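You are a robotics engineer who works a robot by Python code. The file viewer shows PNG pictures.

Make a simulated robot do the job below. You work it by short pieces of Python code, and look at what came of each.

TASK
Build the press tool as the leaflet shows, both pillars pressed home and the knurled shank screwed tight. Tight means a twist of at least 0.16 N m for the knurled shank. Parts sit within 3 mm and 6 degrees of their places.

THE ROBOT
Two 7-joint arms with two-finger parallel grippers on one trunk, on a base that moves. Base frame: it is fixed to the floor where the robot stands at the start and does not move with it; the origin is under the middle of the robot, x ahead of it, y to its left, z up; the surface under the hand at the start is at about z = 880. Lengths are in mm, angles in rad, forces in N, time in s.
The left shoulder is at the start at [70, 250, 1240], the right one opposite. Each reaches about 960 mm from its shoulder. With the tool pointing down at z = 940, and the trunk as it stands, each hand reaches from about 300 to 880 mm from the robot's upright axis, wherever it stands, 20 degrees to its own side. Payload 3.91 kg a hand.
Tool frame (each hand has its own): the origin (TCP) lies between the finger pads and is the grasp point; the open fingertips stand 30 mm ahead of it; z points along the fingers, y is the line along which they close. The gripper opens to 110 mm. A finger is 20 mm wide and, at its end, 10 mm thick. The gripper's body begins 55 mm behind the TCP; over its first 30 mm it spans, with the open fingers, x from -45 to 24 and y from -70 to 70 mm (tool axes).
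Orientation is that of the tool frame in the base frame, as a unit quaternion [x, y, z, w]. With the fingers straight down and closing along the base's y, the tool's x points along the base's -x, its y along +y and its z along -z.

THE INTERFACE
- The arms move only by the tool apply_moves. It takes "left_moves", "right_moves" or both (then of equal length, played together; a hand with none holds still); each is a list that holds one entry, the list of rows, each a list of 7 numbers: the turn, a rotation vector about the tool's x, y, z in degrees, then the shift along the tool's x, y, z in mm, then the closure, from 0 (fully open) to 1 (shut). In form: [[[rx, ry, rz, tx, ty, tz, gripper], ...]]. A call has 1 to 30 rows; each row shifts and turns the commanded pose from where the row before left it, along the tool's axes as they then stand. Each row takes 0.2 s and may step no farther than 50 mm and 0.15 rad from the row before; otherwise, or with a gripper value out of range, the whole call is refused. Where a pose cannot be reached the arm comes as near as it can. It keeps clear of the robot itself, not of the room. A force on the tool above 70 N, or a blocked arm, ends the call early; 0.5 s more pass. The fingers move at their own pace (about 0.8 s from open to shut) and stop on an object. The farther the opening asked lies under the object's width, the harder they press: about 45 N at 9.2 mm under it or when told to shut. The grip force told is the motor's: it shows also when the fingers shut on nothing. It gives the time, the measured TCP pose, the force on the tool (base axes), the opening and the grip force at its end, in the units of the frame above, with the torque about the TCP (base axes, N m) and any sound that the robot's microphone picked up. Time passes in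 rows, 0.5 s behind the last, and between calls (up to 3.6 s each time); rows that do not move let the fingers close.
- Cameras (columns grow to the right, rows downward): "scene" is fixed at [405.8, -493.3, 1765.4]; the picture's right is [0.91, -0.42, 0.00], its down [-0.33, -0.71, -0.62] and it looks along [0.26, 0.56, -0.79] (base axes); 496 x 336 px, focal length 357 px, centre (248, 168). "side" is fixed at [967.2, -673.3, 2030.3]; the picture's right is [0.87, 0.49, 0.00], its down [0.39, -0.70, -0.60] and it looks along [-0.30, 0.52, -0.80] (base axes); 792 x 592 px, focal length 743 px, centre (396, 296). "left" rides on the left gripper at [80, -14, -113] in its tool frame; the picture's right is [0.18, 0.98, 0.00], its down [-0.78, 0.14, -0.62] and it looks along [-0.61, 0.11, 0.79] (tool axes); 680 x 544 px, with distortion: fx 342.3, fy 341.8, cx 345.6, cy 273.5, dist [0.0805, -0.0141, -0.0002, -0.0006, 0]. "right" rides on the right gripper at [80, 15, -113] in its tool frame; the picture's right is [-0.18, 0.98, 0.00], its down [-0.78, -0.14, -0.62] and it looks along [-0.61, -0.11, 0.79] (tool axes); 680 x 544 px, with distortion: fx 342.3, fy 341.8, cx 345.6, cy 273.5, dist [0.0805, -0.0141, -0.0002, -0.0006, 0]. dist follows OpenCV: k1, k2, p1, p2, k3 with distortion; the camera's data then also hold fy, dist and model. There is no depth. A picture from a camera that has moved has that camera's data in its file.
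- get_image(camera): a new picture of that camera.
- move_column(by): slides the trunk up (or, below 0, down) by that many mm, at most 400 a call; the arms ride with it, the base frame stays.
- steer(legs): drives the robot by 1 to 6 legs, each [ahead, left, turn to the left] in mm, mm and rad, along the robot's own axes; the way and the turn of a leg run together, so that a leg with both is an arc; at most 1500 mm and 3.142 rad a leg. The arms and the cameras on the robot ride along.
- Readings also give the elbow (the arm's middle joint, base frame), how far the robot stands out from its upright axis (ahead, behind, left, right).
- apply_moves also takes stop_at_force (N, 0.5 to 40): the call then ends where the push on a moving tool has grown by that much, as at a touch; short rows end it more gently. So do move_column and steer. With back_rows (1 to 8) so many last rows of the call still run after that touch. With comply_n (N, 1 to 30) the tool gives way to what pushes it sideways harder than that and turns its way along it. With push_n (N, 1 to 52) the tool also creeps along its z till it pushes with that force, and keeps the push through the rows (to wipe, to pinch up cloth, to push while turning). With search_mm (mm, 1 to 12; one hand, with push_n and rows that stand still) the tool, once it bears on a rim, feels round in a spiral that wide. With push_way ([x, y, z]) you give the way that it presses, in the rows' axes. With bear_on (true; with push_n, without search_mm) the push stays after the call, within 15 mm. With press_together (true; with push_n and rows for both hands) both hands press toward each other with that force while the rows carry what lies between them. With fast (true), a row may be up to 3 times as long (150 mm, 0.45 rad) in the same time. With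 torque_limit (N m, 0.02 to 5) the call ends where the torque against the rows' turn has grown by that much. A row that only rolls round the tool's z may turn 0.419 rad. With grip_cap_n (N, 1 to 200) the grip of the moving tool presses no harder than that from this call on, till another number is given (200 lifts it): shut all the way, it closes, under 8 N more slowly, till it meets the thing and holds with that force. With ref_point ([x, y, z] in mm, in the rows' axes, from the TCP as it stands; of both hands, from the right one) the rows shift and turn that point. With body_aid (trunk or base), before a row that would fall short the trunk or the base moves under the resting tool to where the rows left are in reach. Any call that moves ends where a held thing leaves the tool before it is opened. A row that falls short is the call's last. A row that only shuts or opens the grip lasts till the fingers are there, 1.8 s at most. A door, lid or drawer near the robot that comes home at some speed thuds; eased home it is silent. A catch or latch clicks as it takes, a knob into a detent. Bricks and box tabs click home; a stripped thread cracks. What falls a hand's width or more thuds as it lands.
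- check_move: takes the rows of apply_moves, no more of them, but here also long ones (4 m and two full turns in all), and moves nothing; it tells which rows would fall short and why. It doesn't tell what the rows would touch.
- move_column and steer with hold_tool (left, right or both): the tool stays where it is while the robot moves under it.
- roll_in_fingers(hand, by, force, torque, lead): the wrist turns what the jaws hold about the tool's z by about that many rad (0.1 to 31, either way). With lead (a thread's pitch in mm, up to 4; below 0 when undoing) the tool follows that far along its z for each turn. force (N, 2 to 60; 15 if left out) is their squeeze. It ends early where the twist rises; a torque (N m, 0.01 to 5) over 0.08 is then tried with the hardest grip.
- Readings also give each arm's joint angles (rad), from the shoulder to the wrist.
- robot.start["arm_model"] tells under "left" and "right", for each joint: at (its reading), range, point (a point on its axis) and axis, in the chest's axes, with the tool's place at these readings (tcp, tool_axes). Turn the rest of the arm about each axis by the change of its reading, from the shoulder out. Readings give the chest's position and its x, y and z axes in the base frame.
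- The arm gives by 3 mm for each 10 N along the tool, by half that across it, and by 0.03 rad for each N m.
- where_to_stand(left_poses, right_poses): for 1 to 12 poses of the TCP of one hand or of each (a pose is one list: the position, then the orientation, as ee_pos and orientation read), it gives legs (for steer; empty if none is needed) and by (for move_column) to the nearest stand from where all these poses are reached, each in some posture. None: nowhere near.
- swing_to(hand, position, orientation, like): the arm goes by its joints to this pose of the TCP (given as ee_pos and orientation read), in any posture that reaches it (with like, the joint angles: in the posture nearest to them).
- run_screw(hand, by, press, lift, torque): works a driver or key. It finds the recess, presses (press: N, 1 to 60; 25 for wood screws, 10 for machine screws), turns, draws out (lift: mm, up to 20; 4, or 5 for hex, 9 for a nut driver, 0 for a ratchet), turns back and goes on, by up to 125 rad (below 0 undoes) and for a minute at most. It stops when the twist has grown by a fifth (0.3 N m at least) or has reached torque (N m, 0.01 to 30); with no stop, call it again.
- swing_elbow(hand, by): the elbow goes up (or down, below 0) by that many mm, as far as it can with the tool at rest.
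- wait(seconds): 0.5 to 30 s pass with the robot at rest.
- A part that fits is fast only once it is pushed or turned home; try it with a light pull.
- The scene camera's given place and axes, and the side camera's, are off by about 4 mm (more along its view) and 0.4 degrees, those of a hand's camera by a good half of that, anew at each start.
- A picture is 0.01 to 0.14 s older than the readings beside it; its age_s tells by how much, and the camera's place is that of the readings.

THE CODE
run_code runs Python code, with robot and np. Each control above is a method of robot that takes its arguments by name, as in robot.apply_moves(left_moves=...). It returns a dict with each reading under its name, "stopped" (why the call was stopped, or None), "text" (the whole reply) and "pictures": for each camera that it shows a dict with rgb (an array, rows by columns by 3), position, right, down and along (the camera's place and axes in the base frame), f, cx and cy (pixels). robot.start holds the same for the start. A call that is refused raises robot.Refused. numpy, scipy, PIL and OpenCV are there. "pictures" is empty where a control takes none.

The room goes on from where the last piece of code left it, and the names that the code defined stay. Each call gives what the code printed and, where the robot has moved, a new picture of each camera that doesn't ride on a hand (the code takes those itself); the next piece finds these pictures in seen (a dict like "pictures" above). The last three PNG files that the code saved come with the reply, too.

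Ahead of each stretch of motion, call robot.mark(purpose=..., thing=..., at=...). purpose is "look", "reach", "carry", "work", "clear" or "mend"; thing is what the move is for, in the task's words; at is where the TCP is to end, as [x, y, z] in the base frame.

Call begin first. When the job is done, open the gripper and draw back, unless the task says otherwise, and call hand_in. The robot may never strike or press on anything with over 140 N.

Request:
begin()

```text
The code runs in /workdir/runs/start0.
t: 0.0
left_ee_pos: [602.8, 285.3, 1137.1]
left_orientation: [0.0, 1.0, 0.0, -0.001]
left_ft_force: [0.5, -0.6, 1.3]
left_torque: [0.01, -0.01, -0.03]
left_opening: 110.0
left_finger_force: 0.0
left_joint angles: [1.306, 0.784, -0.955, 1.71, 1.428, -2.012, 0.834]
left_elbow: [354.6, 519.1, 1171.7]
right_ee_pos: [389.8, -167.8, 1167.0]
right_orientation: [0.0, 1.0, 0.0, -0.001]
right_ft_force: [0.9, -0.5, 0.1]
right_torque: [-0.05, 0.02, 0.01]
right_opening: 110.0
right_finger_force: 0.0
right_joint angles: [1.415, 0.728, -0.998, 2.318, -1.33, 1.991, -1.536]
right_elbow: [377.1, -502.2, 1205.3]
trunk travel left (down, up): [-675.0, 265.0]
robot x, y, heading: [-1.0, 2.5, 0.004]
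stands out: [660.0, 290.0, 608.0, 586.0]
chest position: [4.1, 1.3, 1240.4]
chest axes: [[1.0, 0.0, -0.0038], [0.0, 1.0, -0.0003], [0.0038, 0.0003, 1.0]]
at 0 s; pictures: scene, side
```

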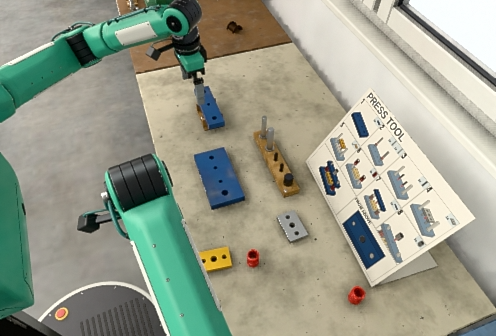

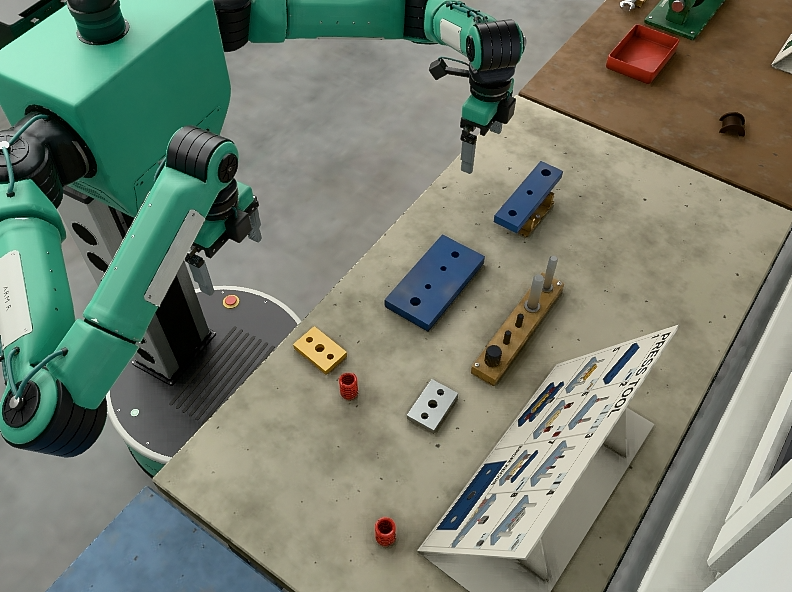

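```python
import numpy as np, cv2, os
from PIL import Image
print(robot.start.keys())
print(robot.start['text'])
print(robot.start['arm_model'])
P={}
for c in ['scene','side','left','right']:
    r=robot.get_image(camera=c)
    P[c]=r['pictures'][c]
    print(c,{k:v for k,v in P[c].items() if k!='rgb'})
def save(img,name,scale=1,box=None):
    if isinstance(img,dict): img=img['rgb']
    img=np.array(img,dtype=np.uint8)
    if box: img=img[box[1]:box[3],box[0]:box[2]]
    if scale!=1: img=cv2.resize(img,None,fx=scale,fy=scale,interpolation=cv2.INTER_CUBIC)
    Image.fromarray(img).save(name)
save(P['left'],'l0.png',1.5);save(P['right'],'r0.png',1.5);save(P['scene'],'s0.png',5,(295,80,485,295))
```

```text
dict_keys(['stopped', 'text', 't', 'left_ee_pos', 'left_orientation', 'left_ft_force', 'left_torque', 'left_opening', 'left_finger_force', 'left_joint angles', 'left_elbow', 'right_ee_pos', 'right_orientation', 'right_ft_force', 'right_torque', 'right_opening', 'right_finger_force', 'right_joint angles', 'right_elbow', 'trunk travel left (down, up)', 'robot x, y, heading', 'stands out', 'chest position', 'chest axes', 'pictures', 'arm_model'])
t: 0.0
left_ee_pos: [602.8, 285.3, 1137.1]
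left_orientation: [0.0, 1.0, 0.0, -0.001]
left_ft_force: [0.5, -0.6, 1.3]
left_torque: [0.01, -0.01, -0.03]
left_opening: 110.0
left_finger_force: 0.0
left_joint angles: [1.306, 0.784, -0.955, 1.71, 1.428, -2.012, 0.834]
left_elbow: [354.6, 519.1, 1171.7]
right_ee_pos: [389.8, -167.8, 1167.0]
right_orientation: [0.0, 1.0, 0.0, -0.001]
right_ft_force: [0.9, -0.5, 0.1]
right_torque: [-0.05, 0.02, 0.01]
right_opening: 110.0
right_finger_force: 0.0
right_joint angles: [1.415, 0.728, -0.998, 2.318, -1.33, 1.991, -1.536]
right_elbow: [377.1, -502.2, 1205.3]
trunk travel left (down, up): [-675.0, 265.0]
robot x, y, heading: [-1.0, 2.5, 0.004]
stands out: [660.0, 290.0, 608.0, 586.0]
chest position: [4.1, 1.3, 1240.4]
chest axes: [[1.0, 0.0, -0.0038], [0.0, 1.0, -0.0003], [0.0038, 0.0003, 1.0]]
{'left': {'at': [1.30551, 0.784, -0.95452, 1.7099, 1.42698, -2.01202, 0.83479], 'range': [[-1.15192, 2.96706], [-0.40143, 2.56563], [-2.56563, 2.56563], [0.03491, 2.51327], [-2.86234, 2.86234], [-2.00713, 2.00713], [-3.00197, 3.00197]], 'point': [[65.2, 174.1, 0.6], [65.2, 249.7, 0.7], [147.3, 334.4, -21.3], [352.9, 520.6, -64.3], [440.0, 453.6, -15.8], [592.1, 285.0, 92.6], [592.4, 285.0, 37.6]], 'axis': [[0.0, -1.0, -0.0003], [0.2584, -0.0003, 0.966], [-0.684, -0.7062, 0.1828], [0.1834, -0.409, -0.8939], [-0.6044, 0.6702, -0.4307], [-0.741, -0.6715, -0.0051], [-0.0065, -0.0004, 1.0]], 'slides': [False, False, False, False, False, False, False], 'tcp': [593.3, 285.1, -97.4], 'tool_axes': [[-1.0, -0.0002, -0.0065], [-0.0002, 1.0, 0.0004], [0.0065, 0.0004, -1.0]]}, 'right': {'at': [1.41546, 0.7285, -0.99763, 2.31762, -1.33012, 1.9916, -1.53519], 'range': [[-1.15192, 2.96706], [-0.40143, 2.56563], [-2.56563, 2.56563], [0.03491, 2.51327], [-2.86234, 2.86234], [-2.00713, 2.00713], [-3.00197,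 3.00197]], 'point': [[65.2, -174.7, 0.5], [65.2, -250.3, 0.5], [153.7, -330.2, -13.0], [373.0, -504.1, -35.5], [388.2, -397.3, 17.3], [379.4, -167.8, 120.0], [379.7, -167.8, 65.0]], 'axis': [[0.0, -1.0, -0.0003], [-0.1509, 0.0003, -0.9886], [0.7376, -0.6657, -0.1128], [-0.2301, -0.4049, 0.8849], [-0.0353, 0.9122, 0.4082], [-0.9993, -0.0357, -0.0068], [0.0068, -0.0001, -1.0]], 'slides': [False, False, False, False, False, False, False], 'tcp': [380.6, -167.8, -70.0], 'tool_axes': [[-1.0, 0.0, -0.0068], [0.0, 1.0, -0.0001], [0.0068, -0.0001, -1.0]]}}
scene {'position': array([ 405.8, -493.3, 1765.4]), 'right': array([ 0.9055, -0.4244,  0.    ]), 'down': array([-0.3337, -0.712 , -0.6177]), 'along': array([ 0.2622,  0.5594, -0.7864]), 'f': 357.1, 'cx': 248.0, 'cy': 168.0, 'age_s': 0.115}
side {'position': array([ 967.2, -673.3, 2030.3]), 'right': array([0.8703, 0.4925, 0.    ]), 'down': array([ 0.3938, -0.696 , -0.6004]), 'along': array([-0.2957,  0.5226, -0.7997]), 'f': 743.0, 'cx': 396.0, 'cy': 296.0, 'age_s': 0.104}
left {'position': array([ 523. ,  273.1, 1249.6]), 'right': array([-1.802e-01,  9.837e-01, -6.000e-04]), 'down': array([0.7758, 0.1425, 0.6148]), 'along': array([ 0.6048,  0.1102, -0.7887]), 'f': 342.3, 'cx': 345.6, 'cy': 273.5, 'fy': 341.8, 'dist': array([ 0.0805, -0.0141, -0.0002, -0.0006,  0.    ]), 'model': 'radial', 'age_s': 0.027}
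right {'position': array([ 310.3, -151.8, 1280. ]), 'right': array([ 1.778e-01,  9.841e-01, -1.000e-04]), 'down': array([ 0.7758, -0.1401,  0.6154]), 'along': array([ 0.6055, -0.1094, -0.7883]), 'f': 342.3, 'cx': 345.6, 'cy': 273.5, 'fy': 341.8, 'dist': array([ 0.0805, -0.0141, -0.0002, -0.0006,  0.    ]), 'model': 'radial', 'age_s': 0.022}
at 0 s; pictures: l0.png, r0.png, s0.png
```

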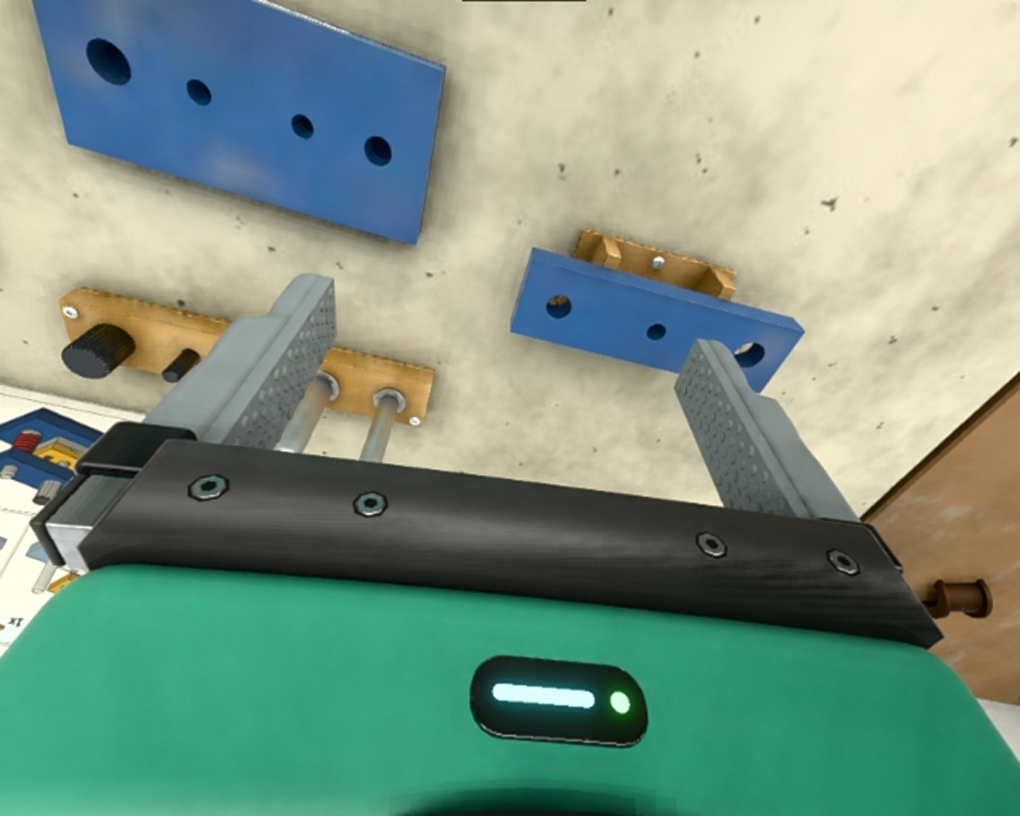

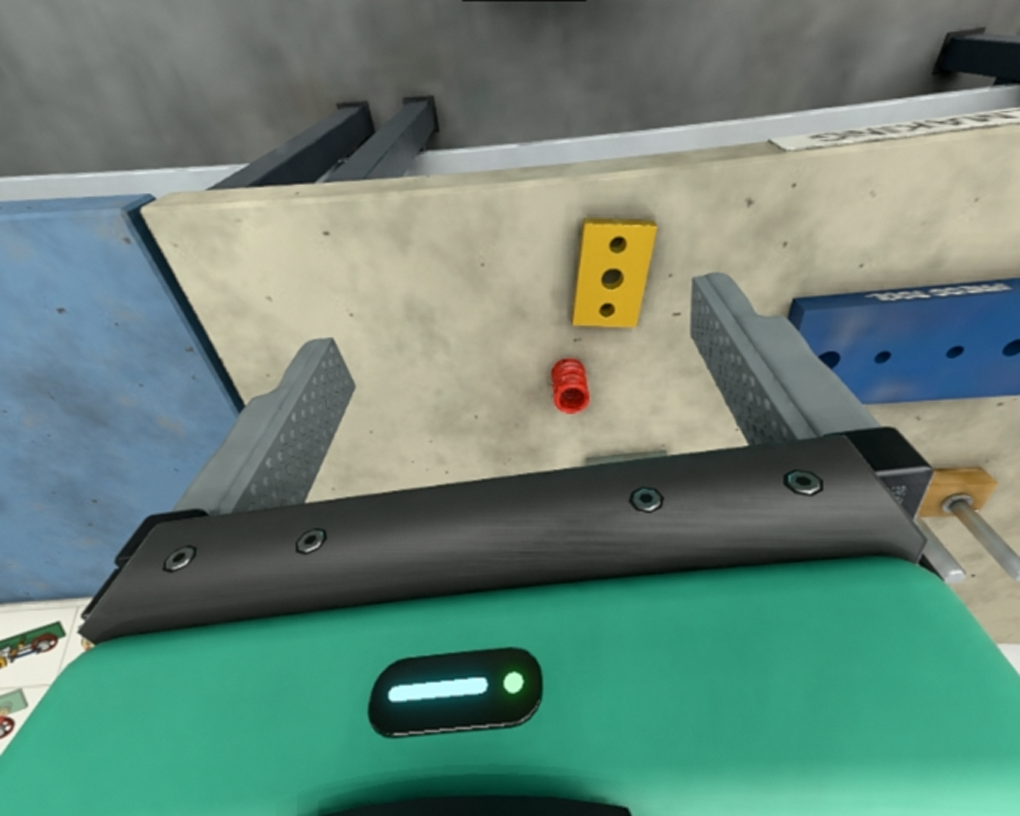

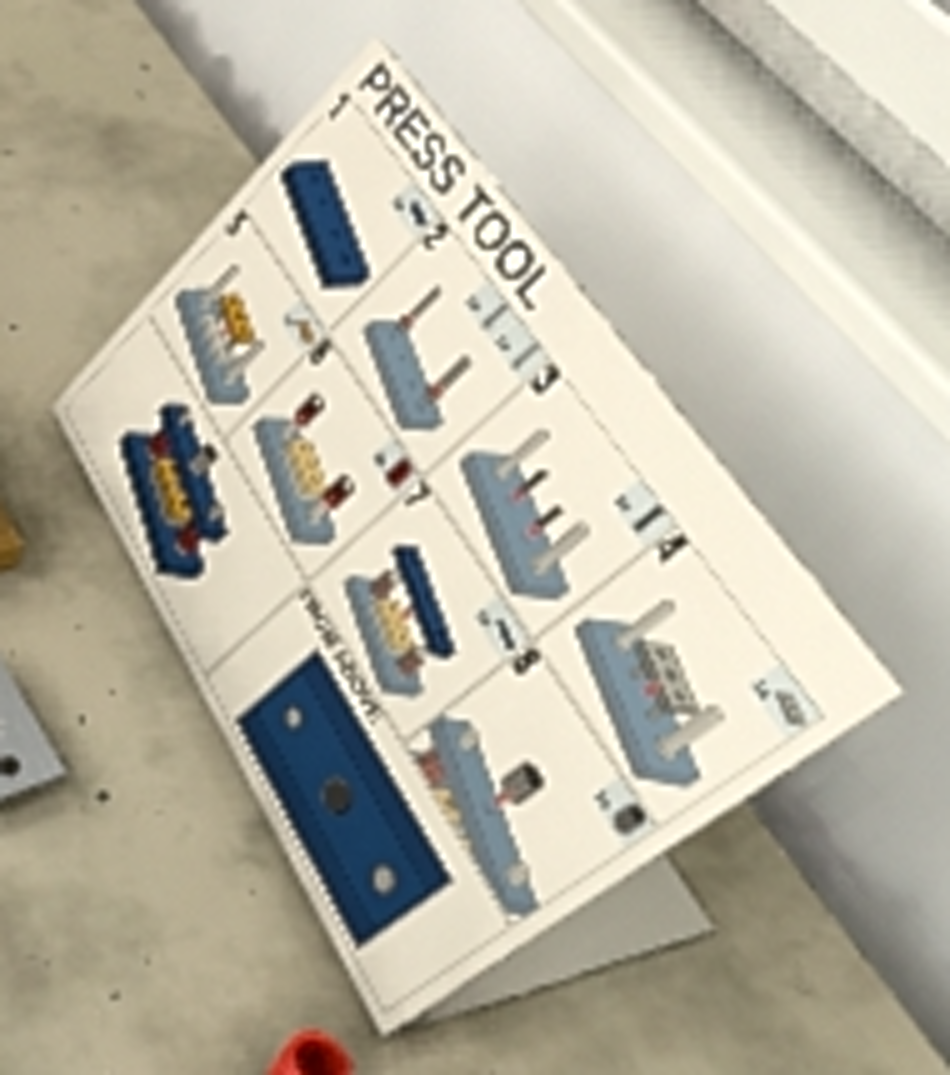

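```python
def avg(c,n=8):
    L=[robot.get_image(camera=c)['pictures'][c] for i in range(n)]
    d=dict(L[-1]); d['rgb']=np.mean([l['rgb'].astype(float) for l in L],0); return d
A={c:avg(c) for c in ['scene','side','left','right']}
def ray(p,uv):
    uv=np.array(uv,float).reshape(-1,2)
    if 'dist' in p:
        K=np.array([[p['f'],0,p['cx']],[0,p['fy'],p['cy']],[0,0,1]])
        n=cv2.undistortPoints(uv.reshape(-1,1,2),K,np.array(p['dist'])).reshape(-1,2)
    else: n=(uv-[p['cx'],p['cy']])/p['f']
    d=n[:,:1]*p['right']+n[:,1:]*p['down']+p['along']
    return d/np.linalg.norm(d,axis=1,keepdims=True)
def atz(p,uv,z):
    d=ray(p,uv); o=p['position']; return np.squeeze(o+d*((z-o[2])/d[:,2:3]))
def proj(p,X):
    X=np.array(X,float).reshape(-1,3)-p['position']
    x=X@p['right'];y=X@p['down'];z=X@p['along']
    x=x/z;y=y/z
    if 'dist' in p:
        k1,k2,p1,p2,k3=p['dist'];r2=x*x+y*y;f=1+k1*r2+k2*r2*r2+k3*r2**3
        x,y=x*f+2*p1*x*y+p2*(r2+2*x*x),y*f+p1*(r2+2*y*y)+2*p2*x*y
    return np.squeeze(np.c_[x*p['f']+p['cx'],y*p.get('fy',p['f'])+p['cy']])
def tri(*obs):
    M=np.zeros((3,3));b=np.zeros(3)
    for p,uv in obs:
        d=ray(p,uv)[0];Q=np.eye(3)-np.outer(d,d);M+=Q;b+=Q@p['position']
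    X=np.linalg.solve(M,b)
    return X,[np.round(proj(p,X)-uv,2) for p,uv in obs]
def rect(p,src,name,W=1400,H=1050):
    Hm=cv2.getPerspectiveTransform(np.float32(src),np.float32([[0,0],[W,0],[W,H],[0,H]]))
    o=cv2.warpPerspective(p['rgb'].astype(np.float32),Hm,(W,H),flags=cv2.INTER_LANCZOS4)
    save(np.clip(o,0,255),name)
sc=[(370.7,88),(475,218),(371.7,286.5),(305.3,161.5)]
sd=[(677,325),(534,553),(418,549),(556,364)]
rect(A['scene'],sc,'lf1.png');rect(A['side'],sd,'lf2.png')
for a,b in zip(sc,sd): print(tri((A['scene'],a),(A['side'],b)))
save(A['side'],'sd.png',3,(280,140,600,570))
```

```text
(array([1019.23400673,   50.67540316, 1153.14872327]), [array([-0.25, -0.66]), array([-0.5 ,  1.19])])
(array([ 968.12145533, -352.83417184, 1148.1022757 ]), [array([-1.35, -3.  ]), array([-2.94,  4.37])])
(array([ 813.63122466, -336.94679084,  897.61495767]), [array([-0.33, -0.96]), array([-0.9 ,  1.14])])
(array([871.21205855,  75.63082696, 894.10590248]), [array([-0.2 , -0.54]), array([-0.42,  0.86])])
at 0 s; pictures: lf1.png, lf2.png, sd.png
```

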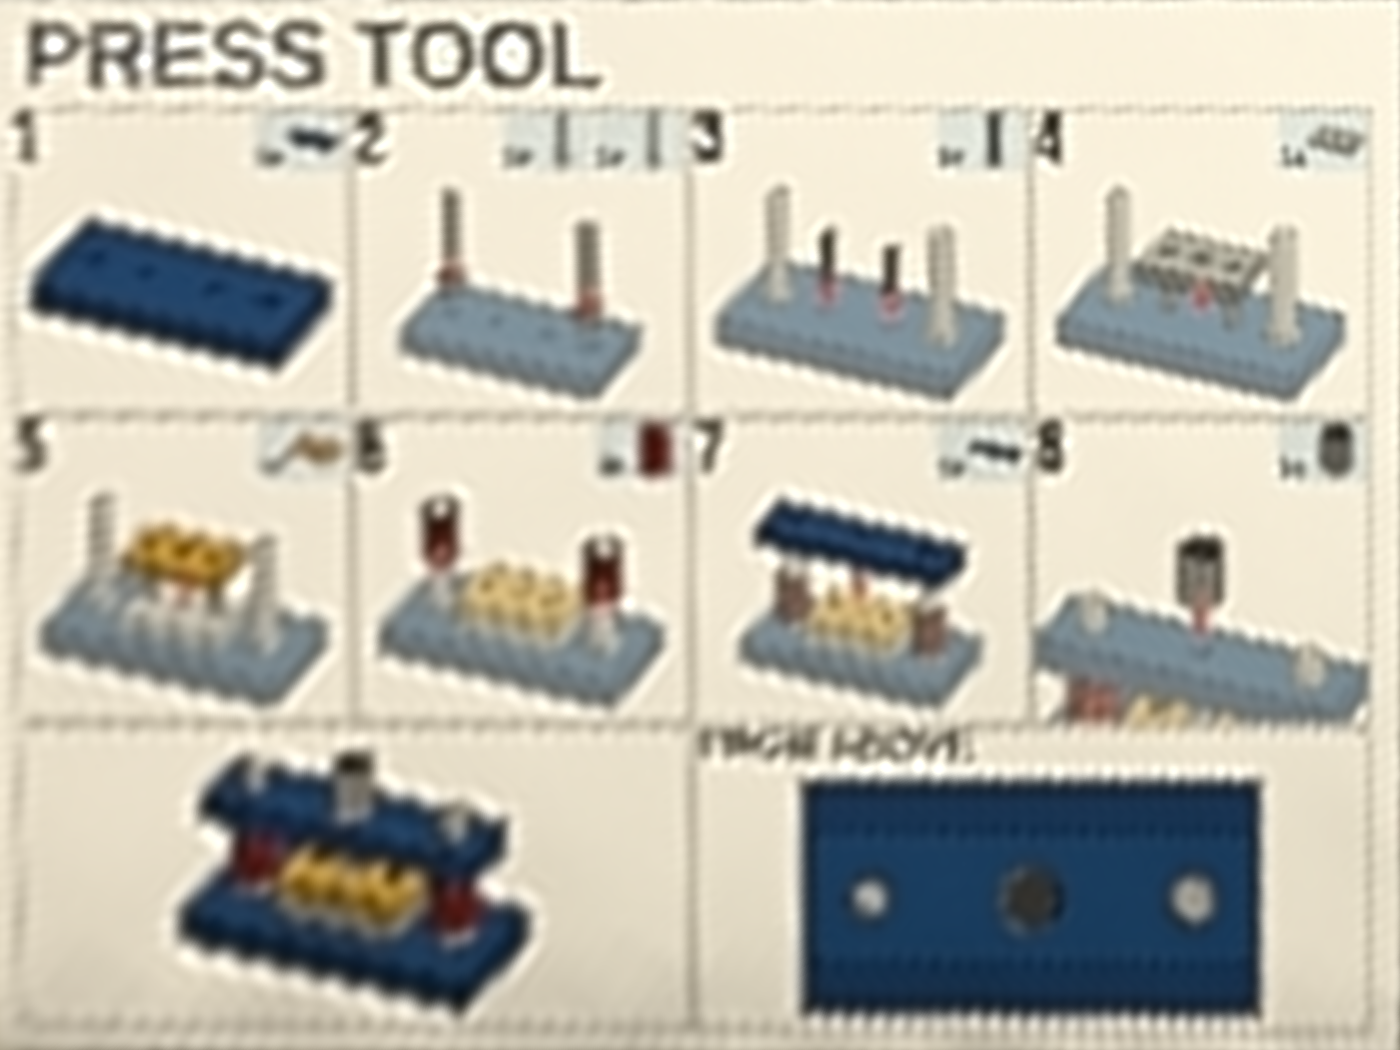

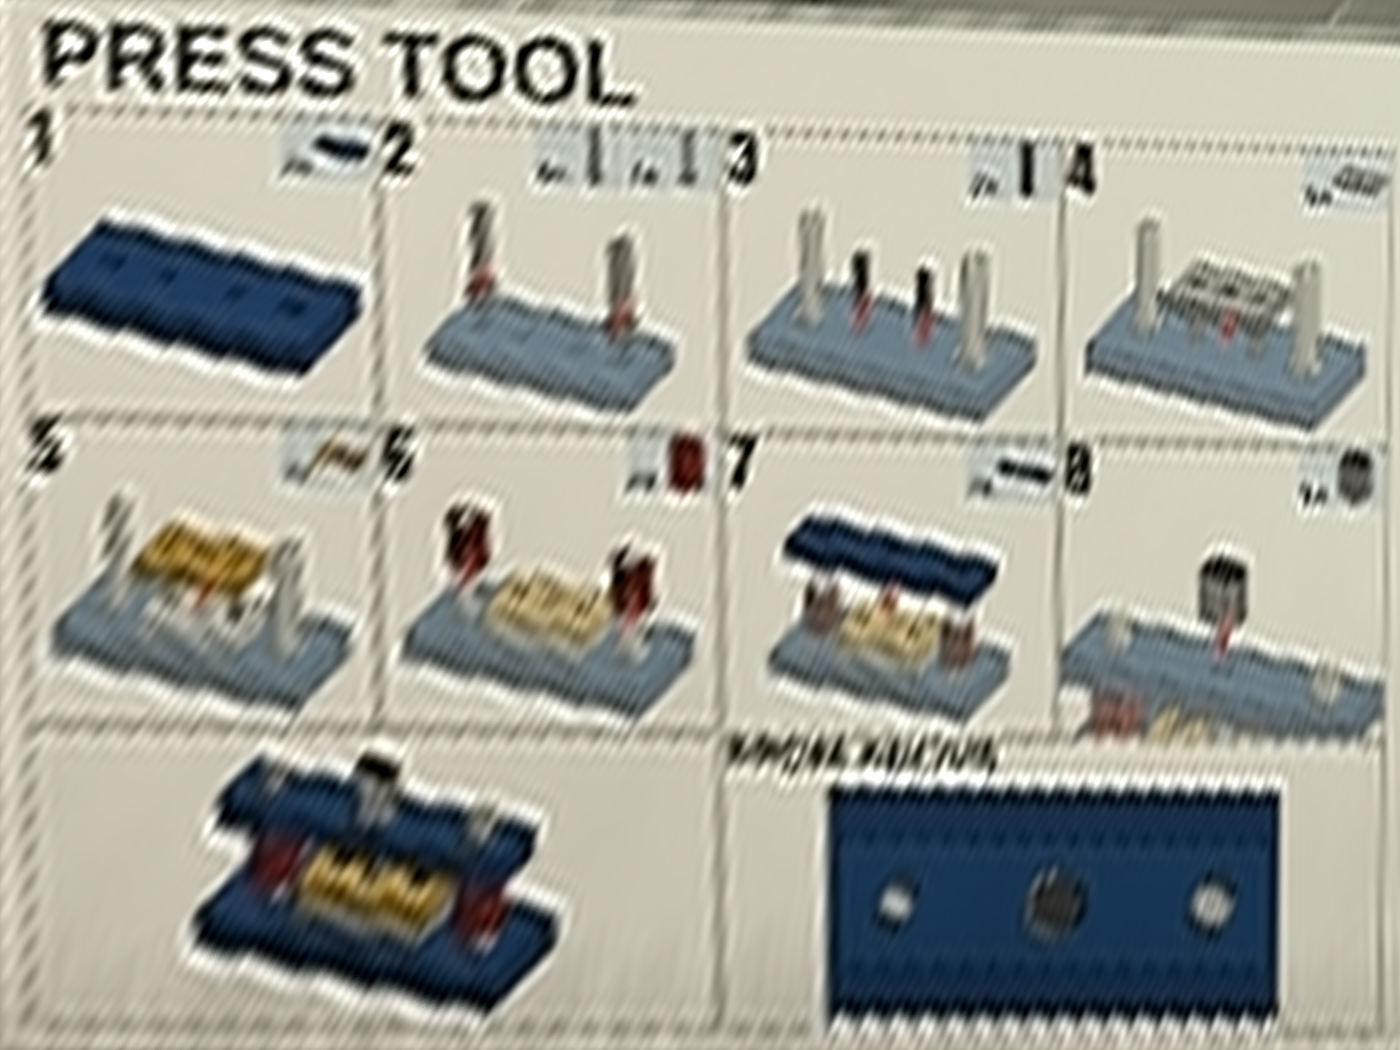

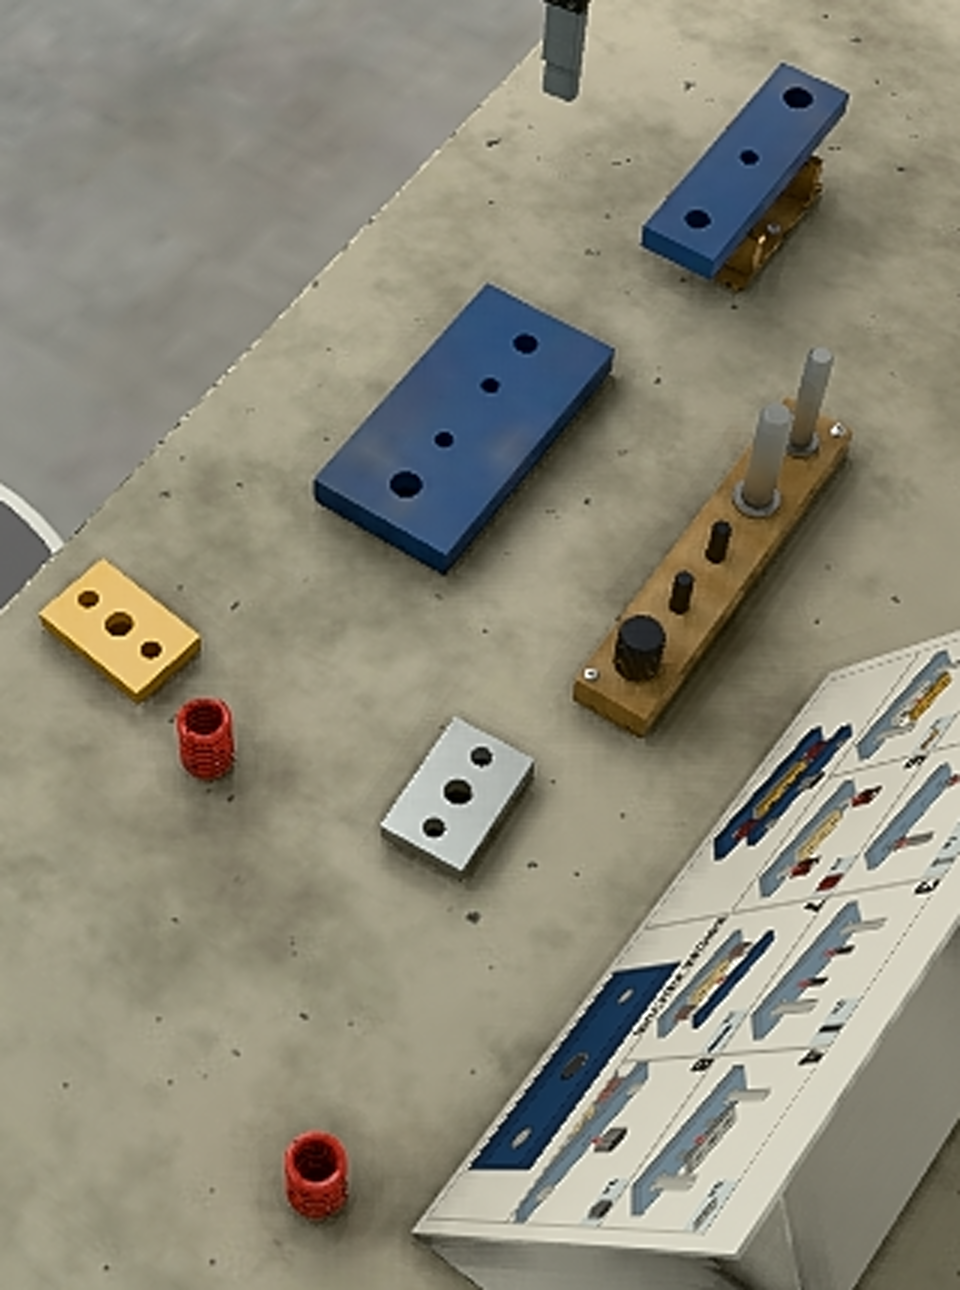

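```python
def zoom(p,box,s,name=None,step=10,pts=None):
    img=np.clip(p['rgb'],0,255).astype(np.uint8)
    x0,y0,x1,y1=box
    M=np.array([[s,0,-x0*s],[0,s,-y0*s]],float)
    o=cv2.warpAffine(img,M,(int((x1-x0)*s),int((y1-y0)*s)),flags=cv2.INTER_CUBIC)
    for x in range(int(np.ceil(x0/step)*step),x1,step):
        X=int(round((x-x0)*s));cv2.line(o,(X,0),(X,8),(255,0,0),1);cv2.putText(o,str(x),(X-12,20),0,0.4,(255,0,0),1)
    for y in range(int(np.ceil(y0/step)*step),y1,step):
        Y=int(round((y-y0)*s));cv2.line(o,(0,Y),(8,Y),(255,0,0),1);cv2.putText(o,str(y),(10,Y+4),0,0.4,(255,0,0),1)
    if pts is not None:
        for q in np.array(pts).reshape(-1,2):
            cv2.circle(o,(int(round((q[0]-x0)*s*8)),int(round((q[1]-y0)*s*8))),10,(0,255,0),-1,cv2.LINE_AA,3)
    if name: Image.fromarray(o).save(name)
    return o
def blob(p,uv,r=8,frac=0.5,verbose=False):
    g=p['rgb'].astype(np.float32).max(2) if True else None
    u,v=uv;s=6
    M=np.array([[s,0,-(u-r)*s],[0,s,-(v-r)*s]],float)
    o=cv2.warpAffine(g,M,(2*r*s+1,2*r*s+1),flags=cv2.INTER_CUBIC)
    bg=np.median(np.r_[o[0],o[-1],o[:,0],o[:,-1]]);c=r*s
    lo=np.median(o[c-s:c+s+1,c-s:c+s+1])
    m=(o<lo+(bg-lo)*frac).astype(np.uint8)
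    cs,_=cv2.findContours(m,cv2.RETR_EXTERNAL,cv2.CHAIN_APPROX_NONE)
    cs=[k for k in cs if cv2.pointPolygonTest(k,(c,c),False)>=0] or cs
    k=max(cs,key=cv2.contourArea); k=cv2.convexHull(k)
    mm=np.zeros_like(m);cv2.fillConvexPoly(mm,k,1)
    k=max(cv2.findContours(mm,cv2.RETR_EXTERNAL,cv2.CHAIN_APPROX_NONE)[0],key=len)
    pts=k.reshape(-1,2)/s+[u-r,v-r]
    e=cv2.fitEllipse(pts.astype(np.float32))
    return np.array(e[0]),pts
def circ(xy):
    xy=xy[:,:2];Am=np.c_[2*xy,np.ones(len(xy))];b=(xy**2).sum(1)
    s=np.linalg.lstsq(Am,b,rcond=None)[0];return s[:2],2*np.sqrt(s[2]+s[:2]@s[:2])
zoom(A['side'],(370,220,580,400),6,'a.png');zoom(A['scene'],(180,70,320,280),6,'b.png');zoom(A['left'],(0,0,340,330),4,'c.png',20)
```

```text
at 0 s; pictures: a.png, b.png, c.png
```

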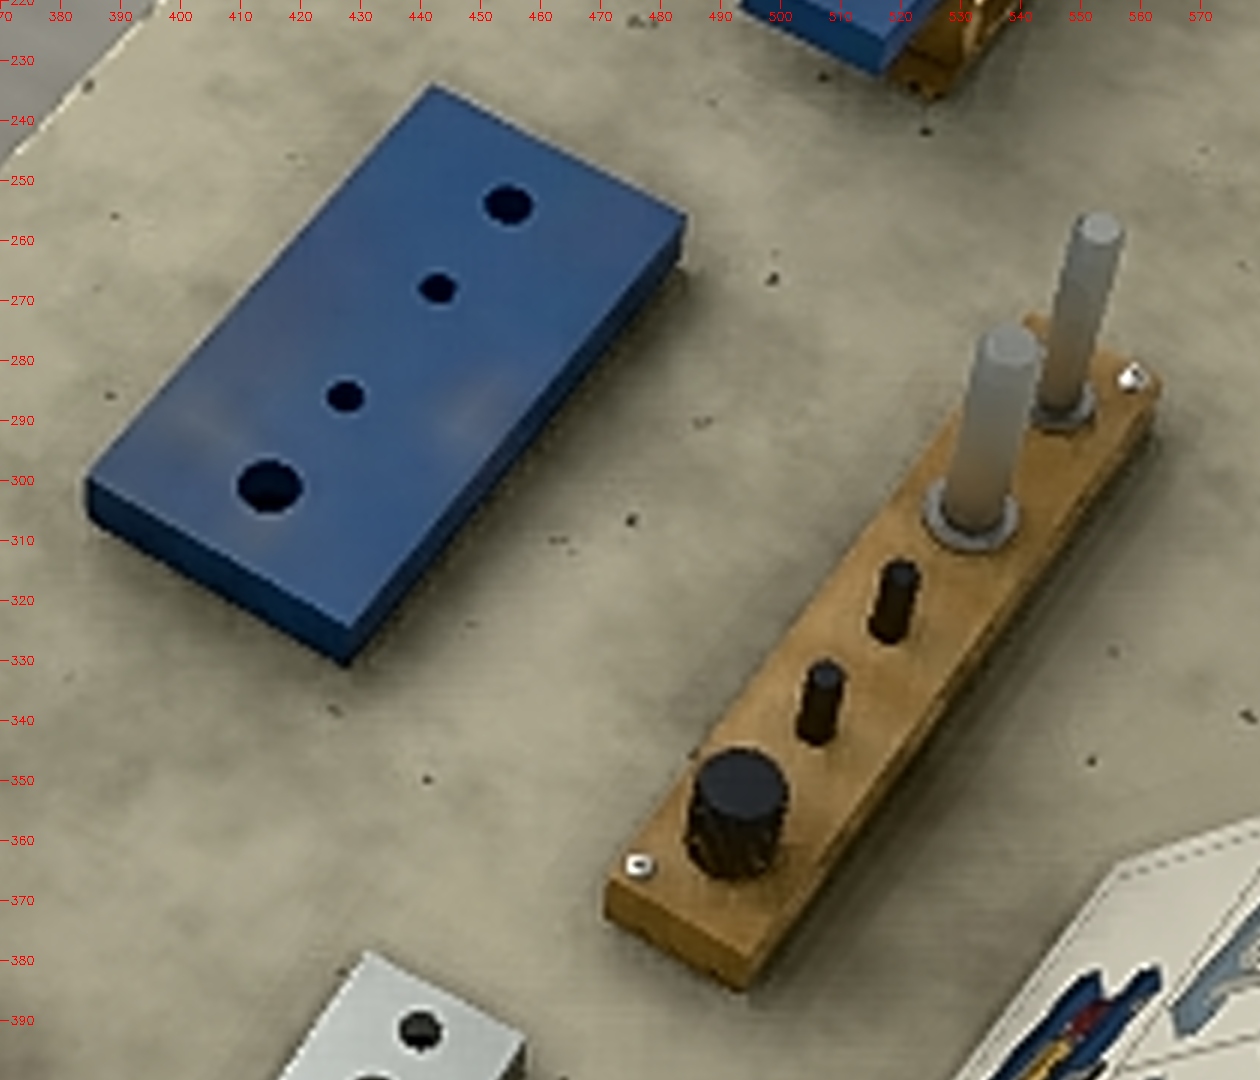

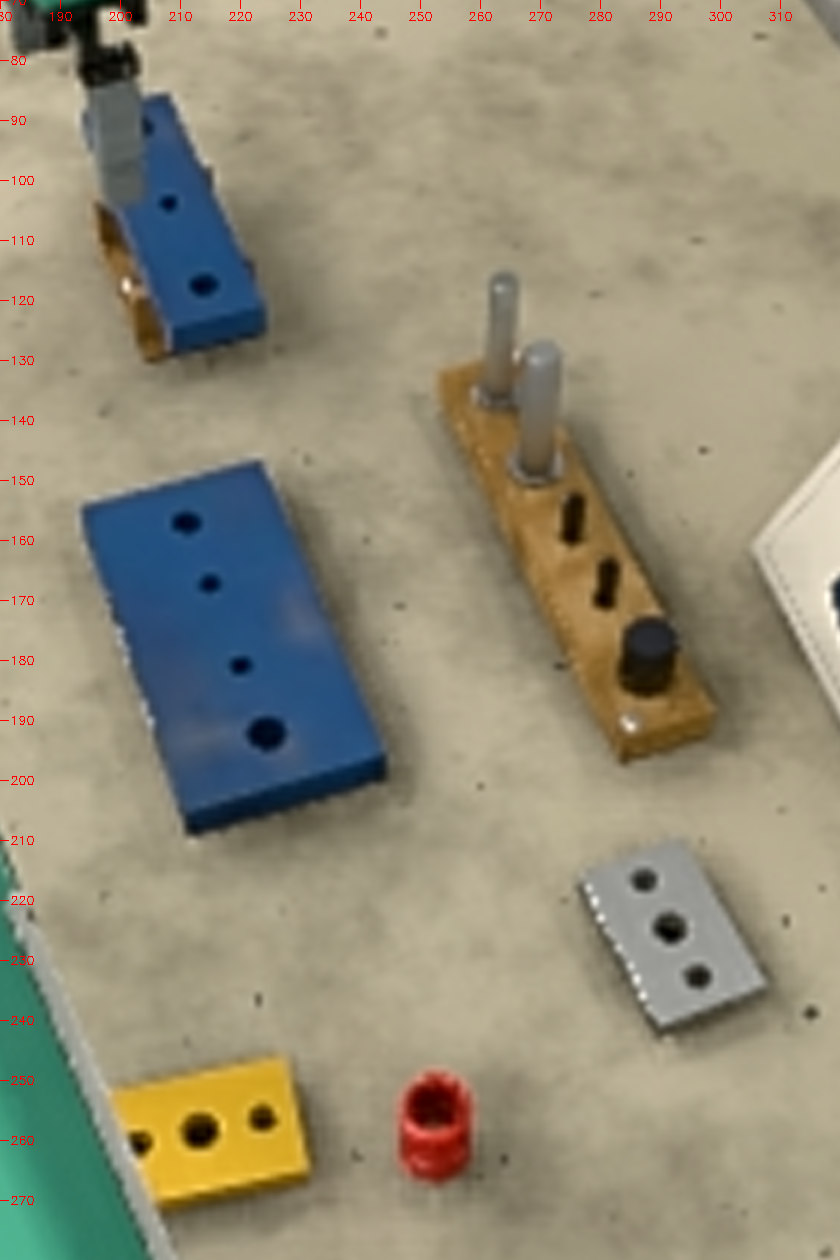

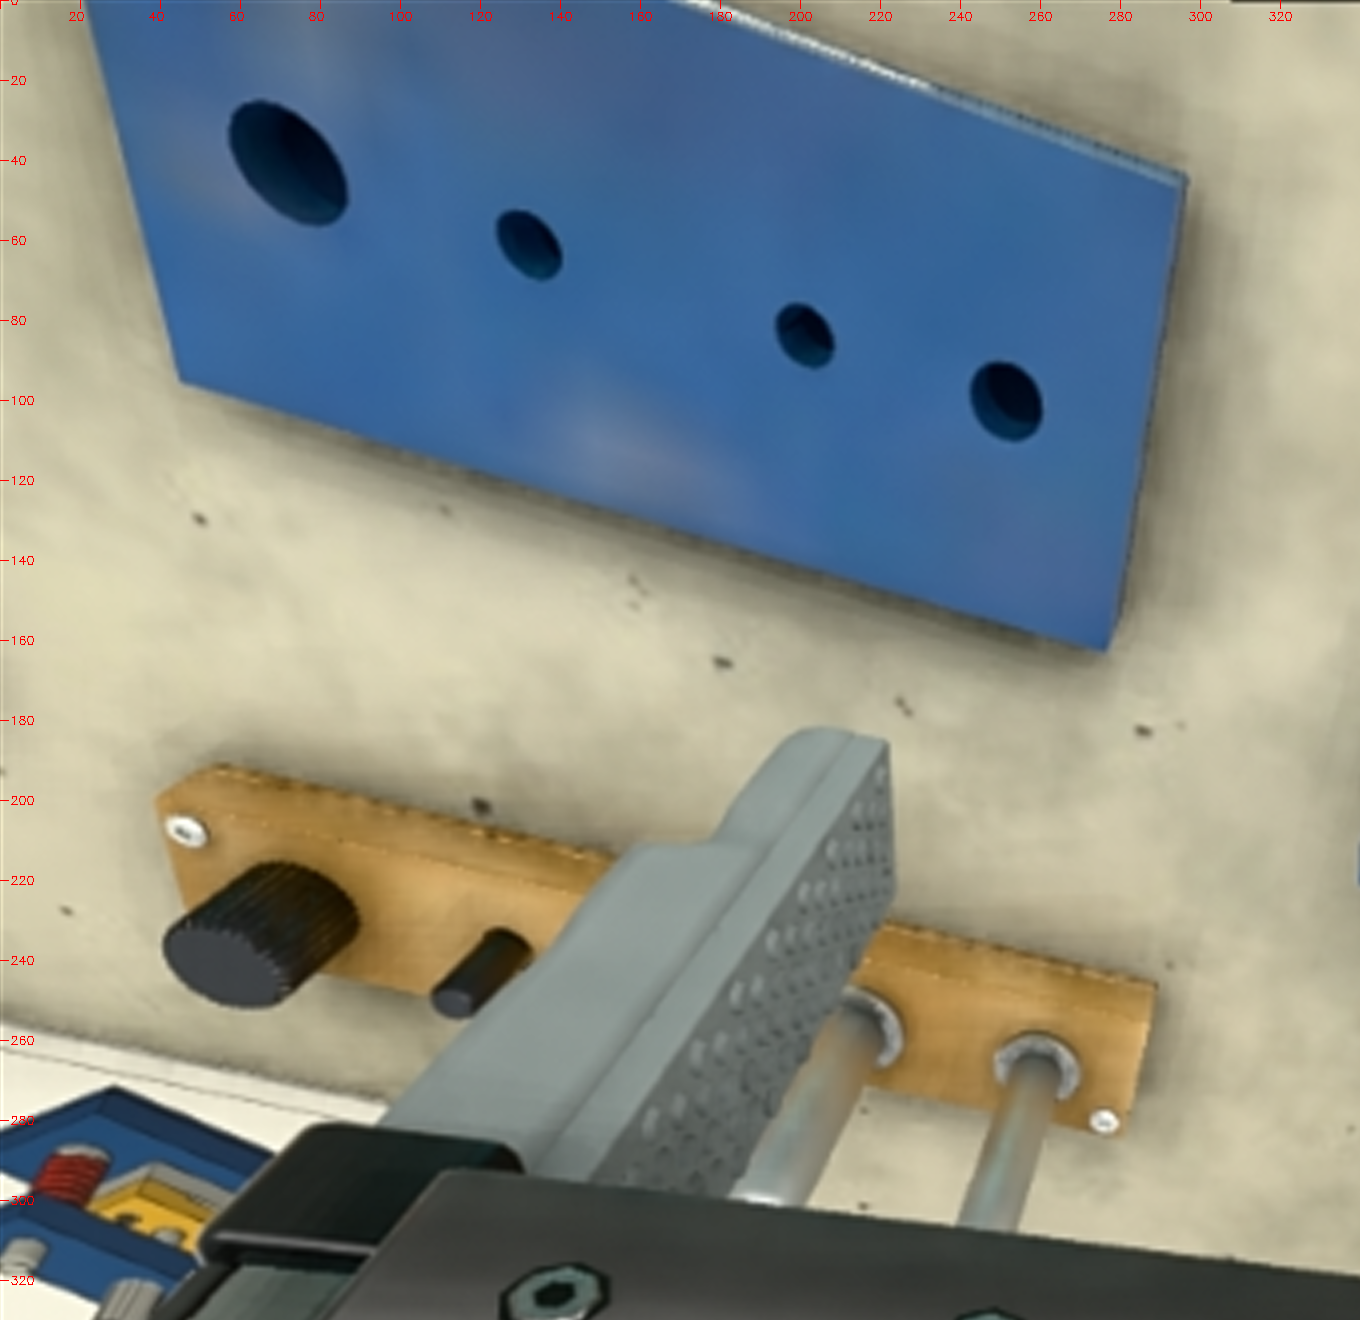

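```python
zoom(A['left'],(320,130,560,290),5,'a.png',20);zoom(A['right'],(340,120,680,400),4,'b.png',20)
o1=zoom(A['side'],(480,150,580,250),6);o2=zoom(A['side'],(285,315,385,415),6);o3=zoom(A['side'],(385,360,485,460),6);o4=zoom(A['side'],(340,480,440,580),6)
Image.fromarray(np.vstack([np.hstack([o1,o2]),np.hstack([o3,o4])])).save('c.png')
```

```text
at 0 s; pictures: a.png, b.png, c.png
```

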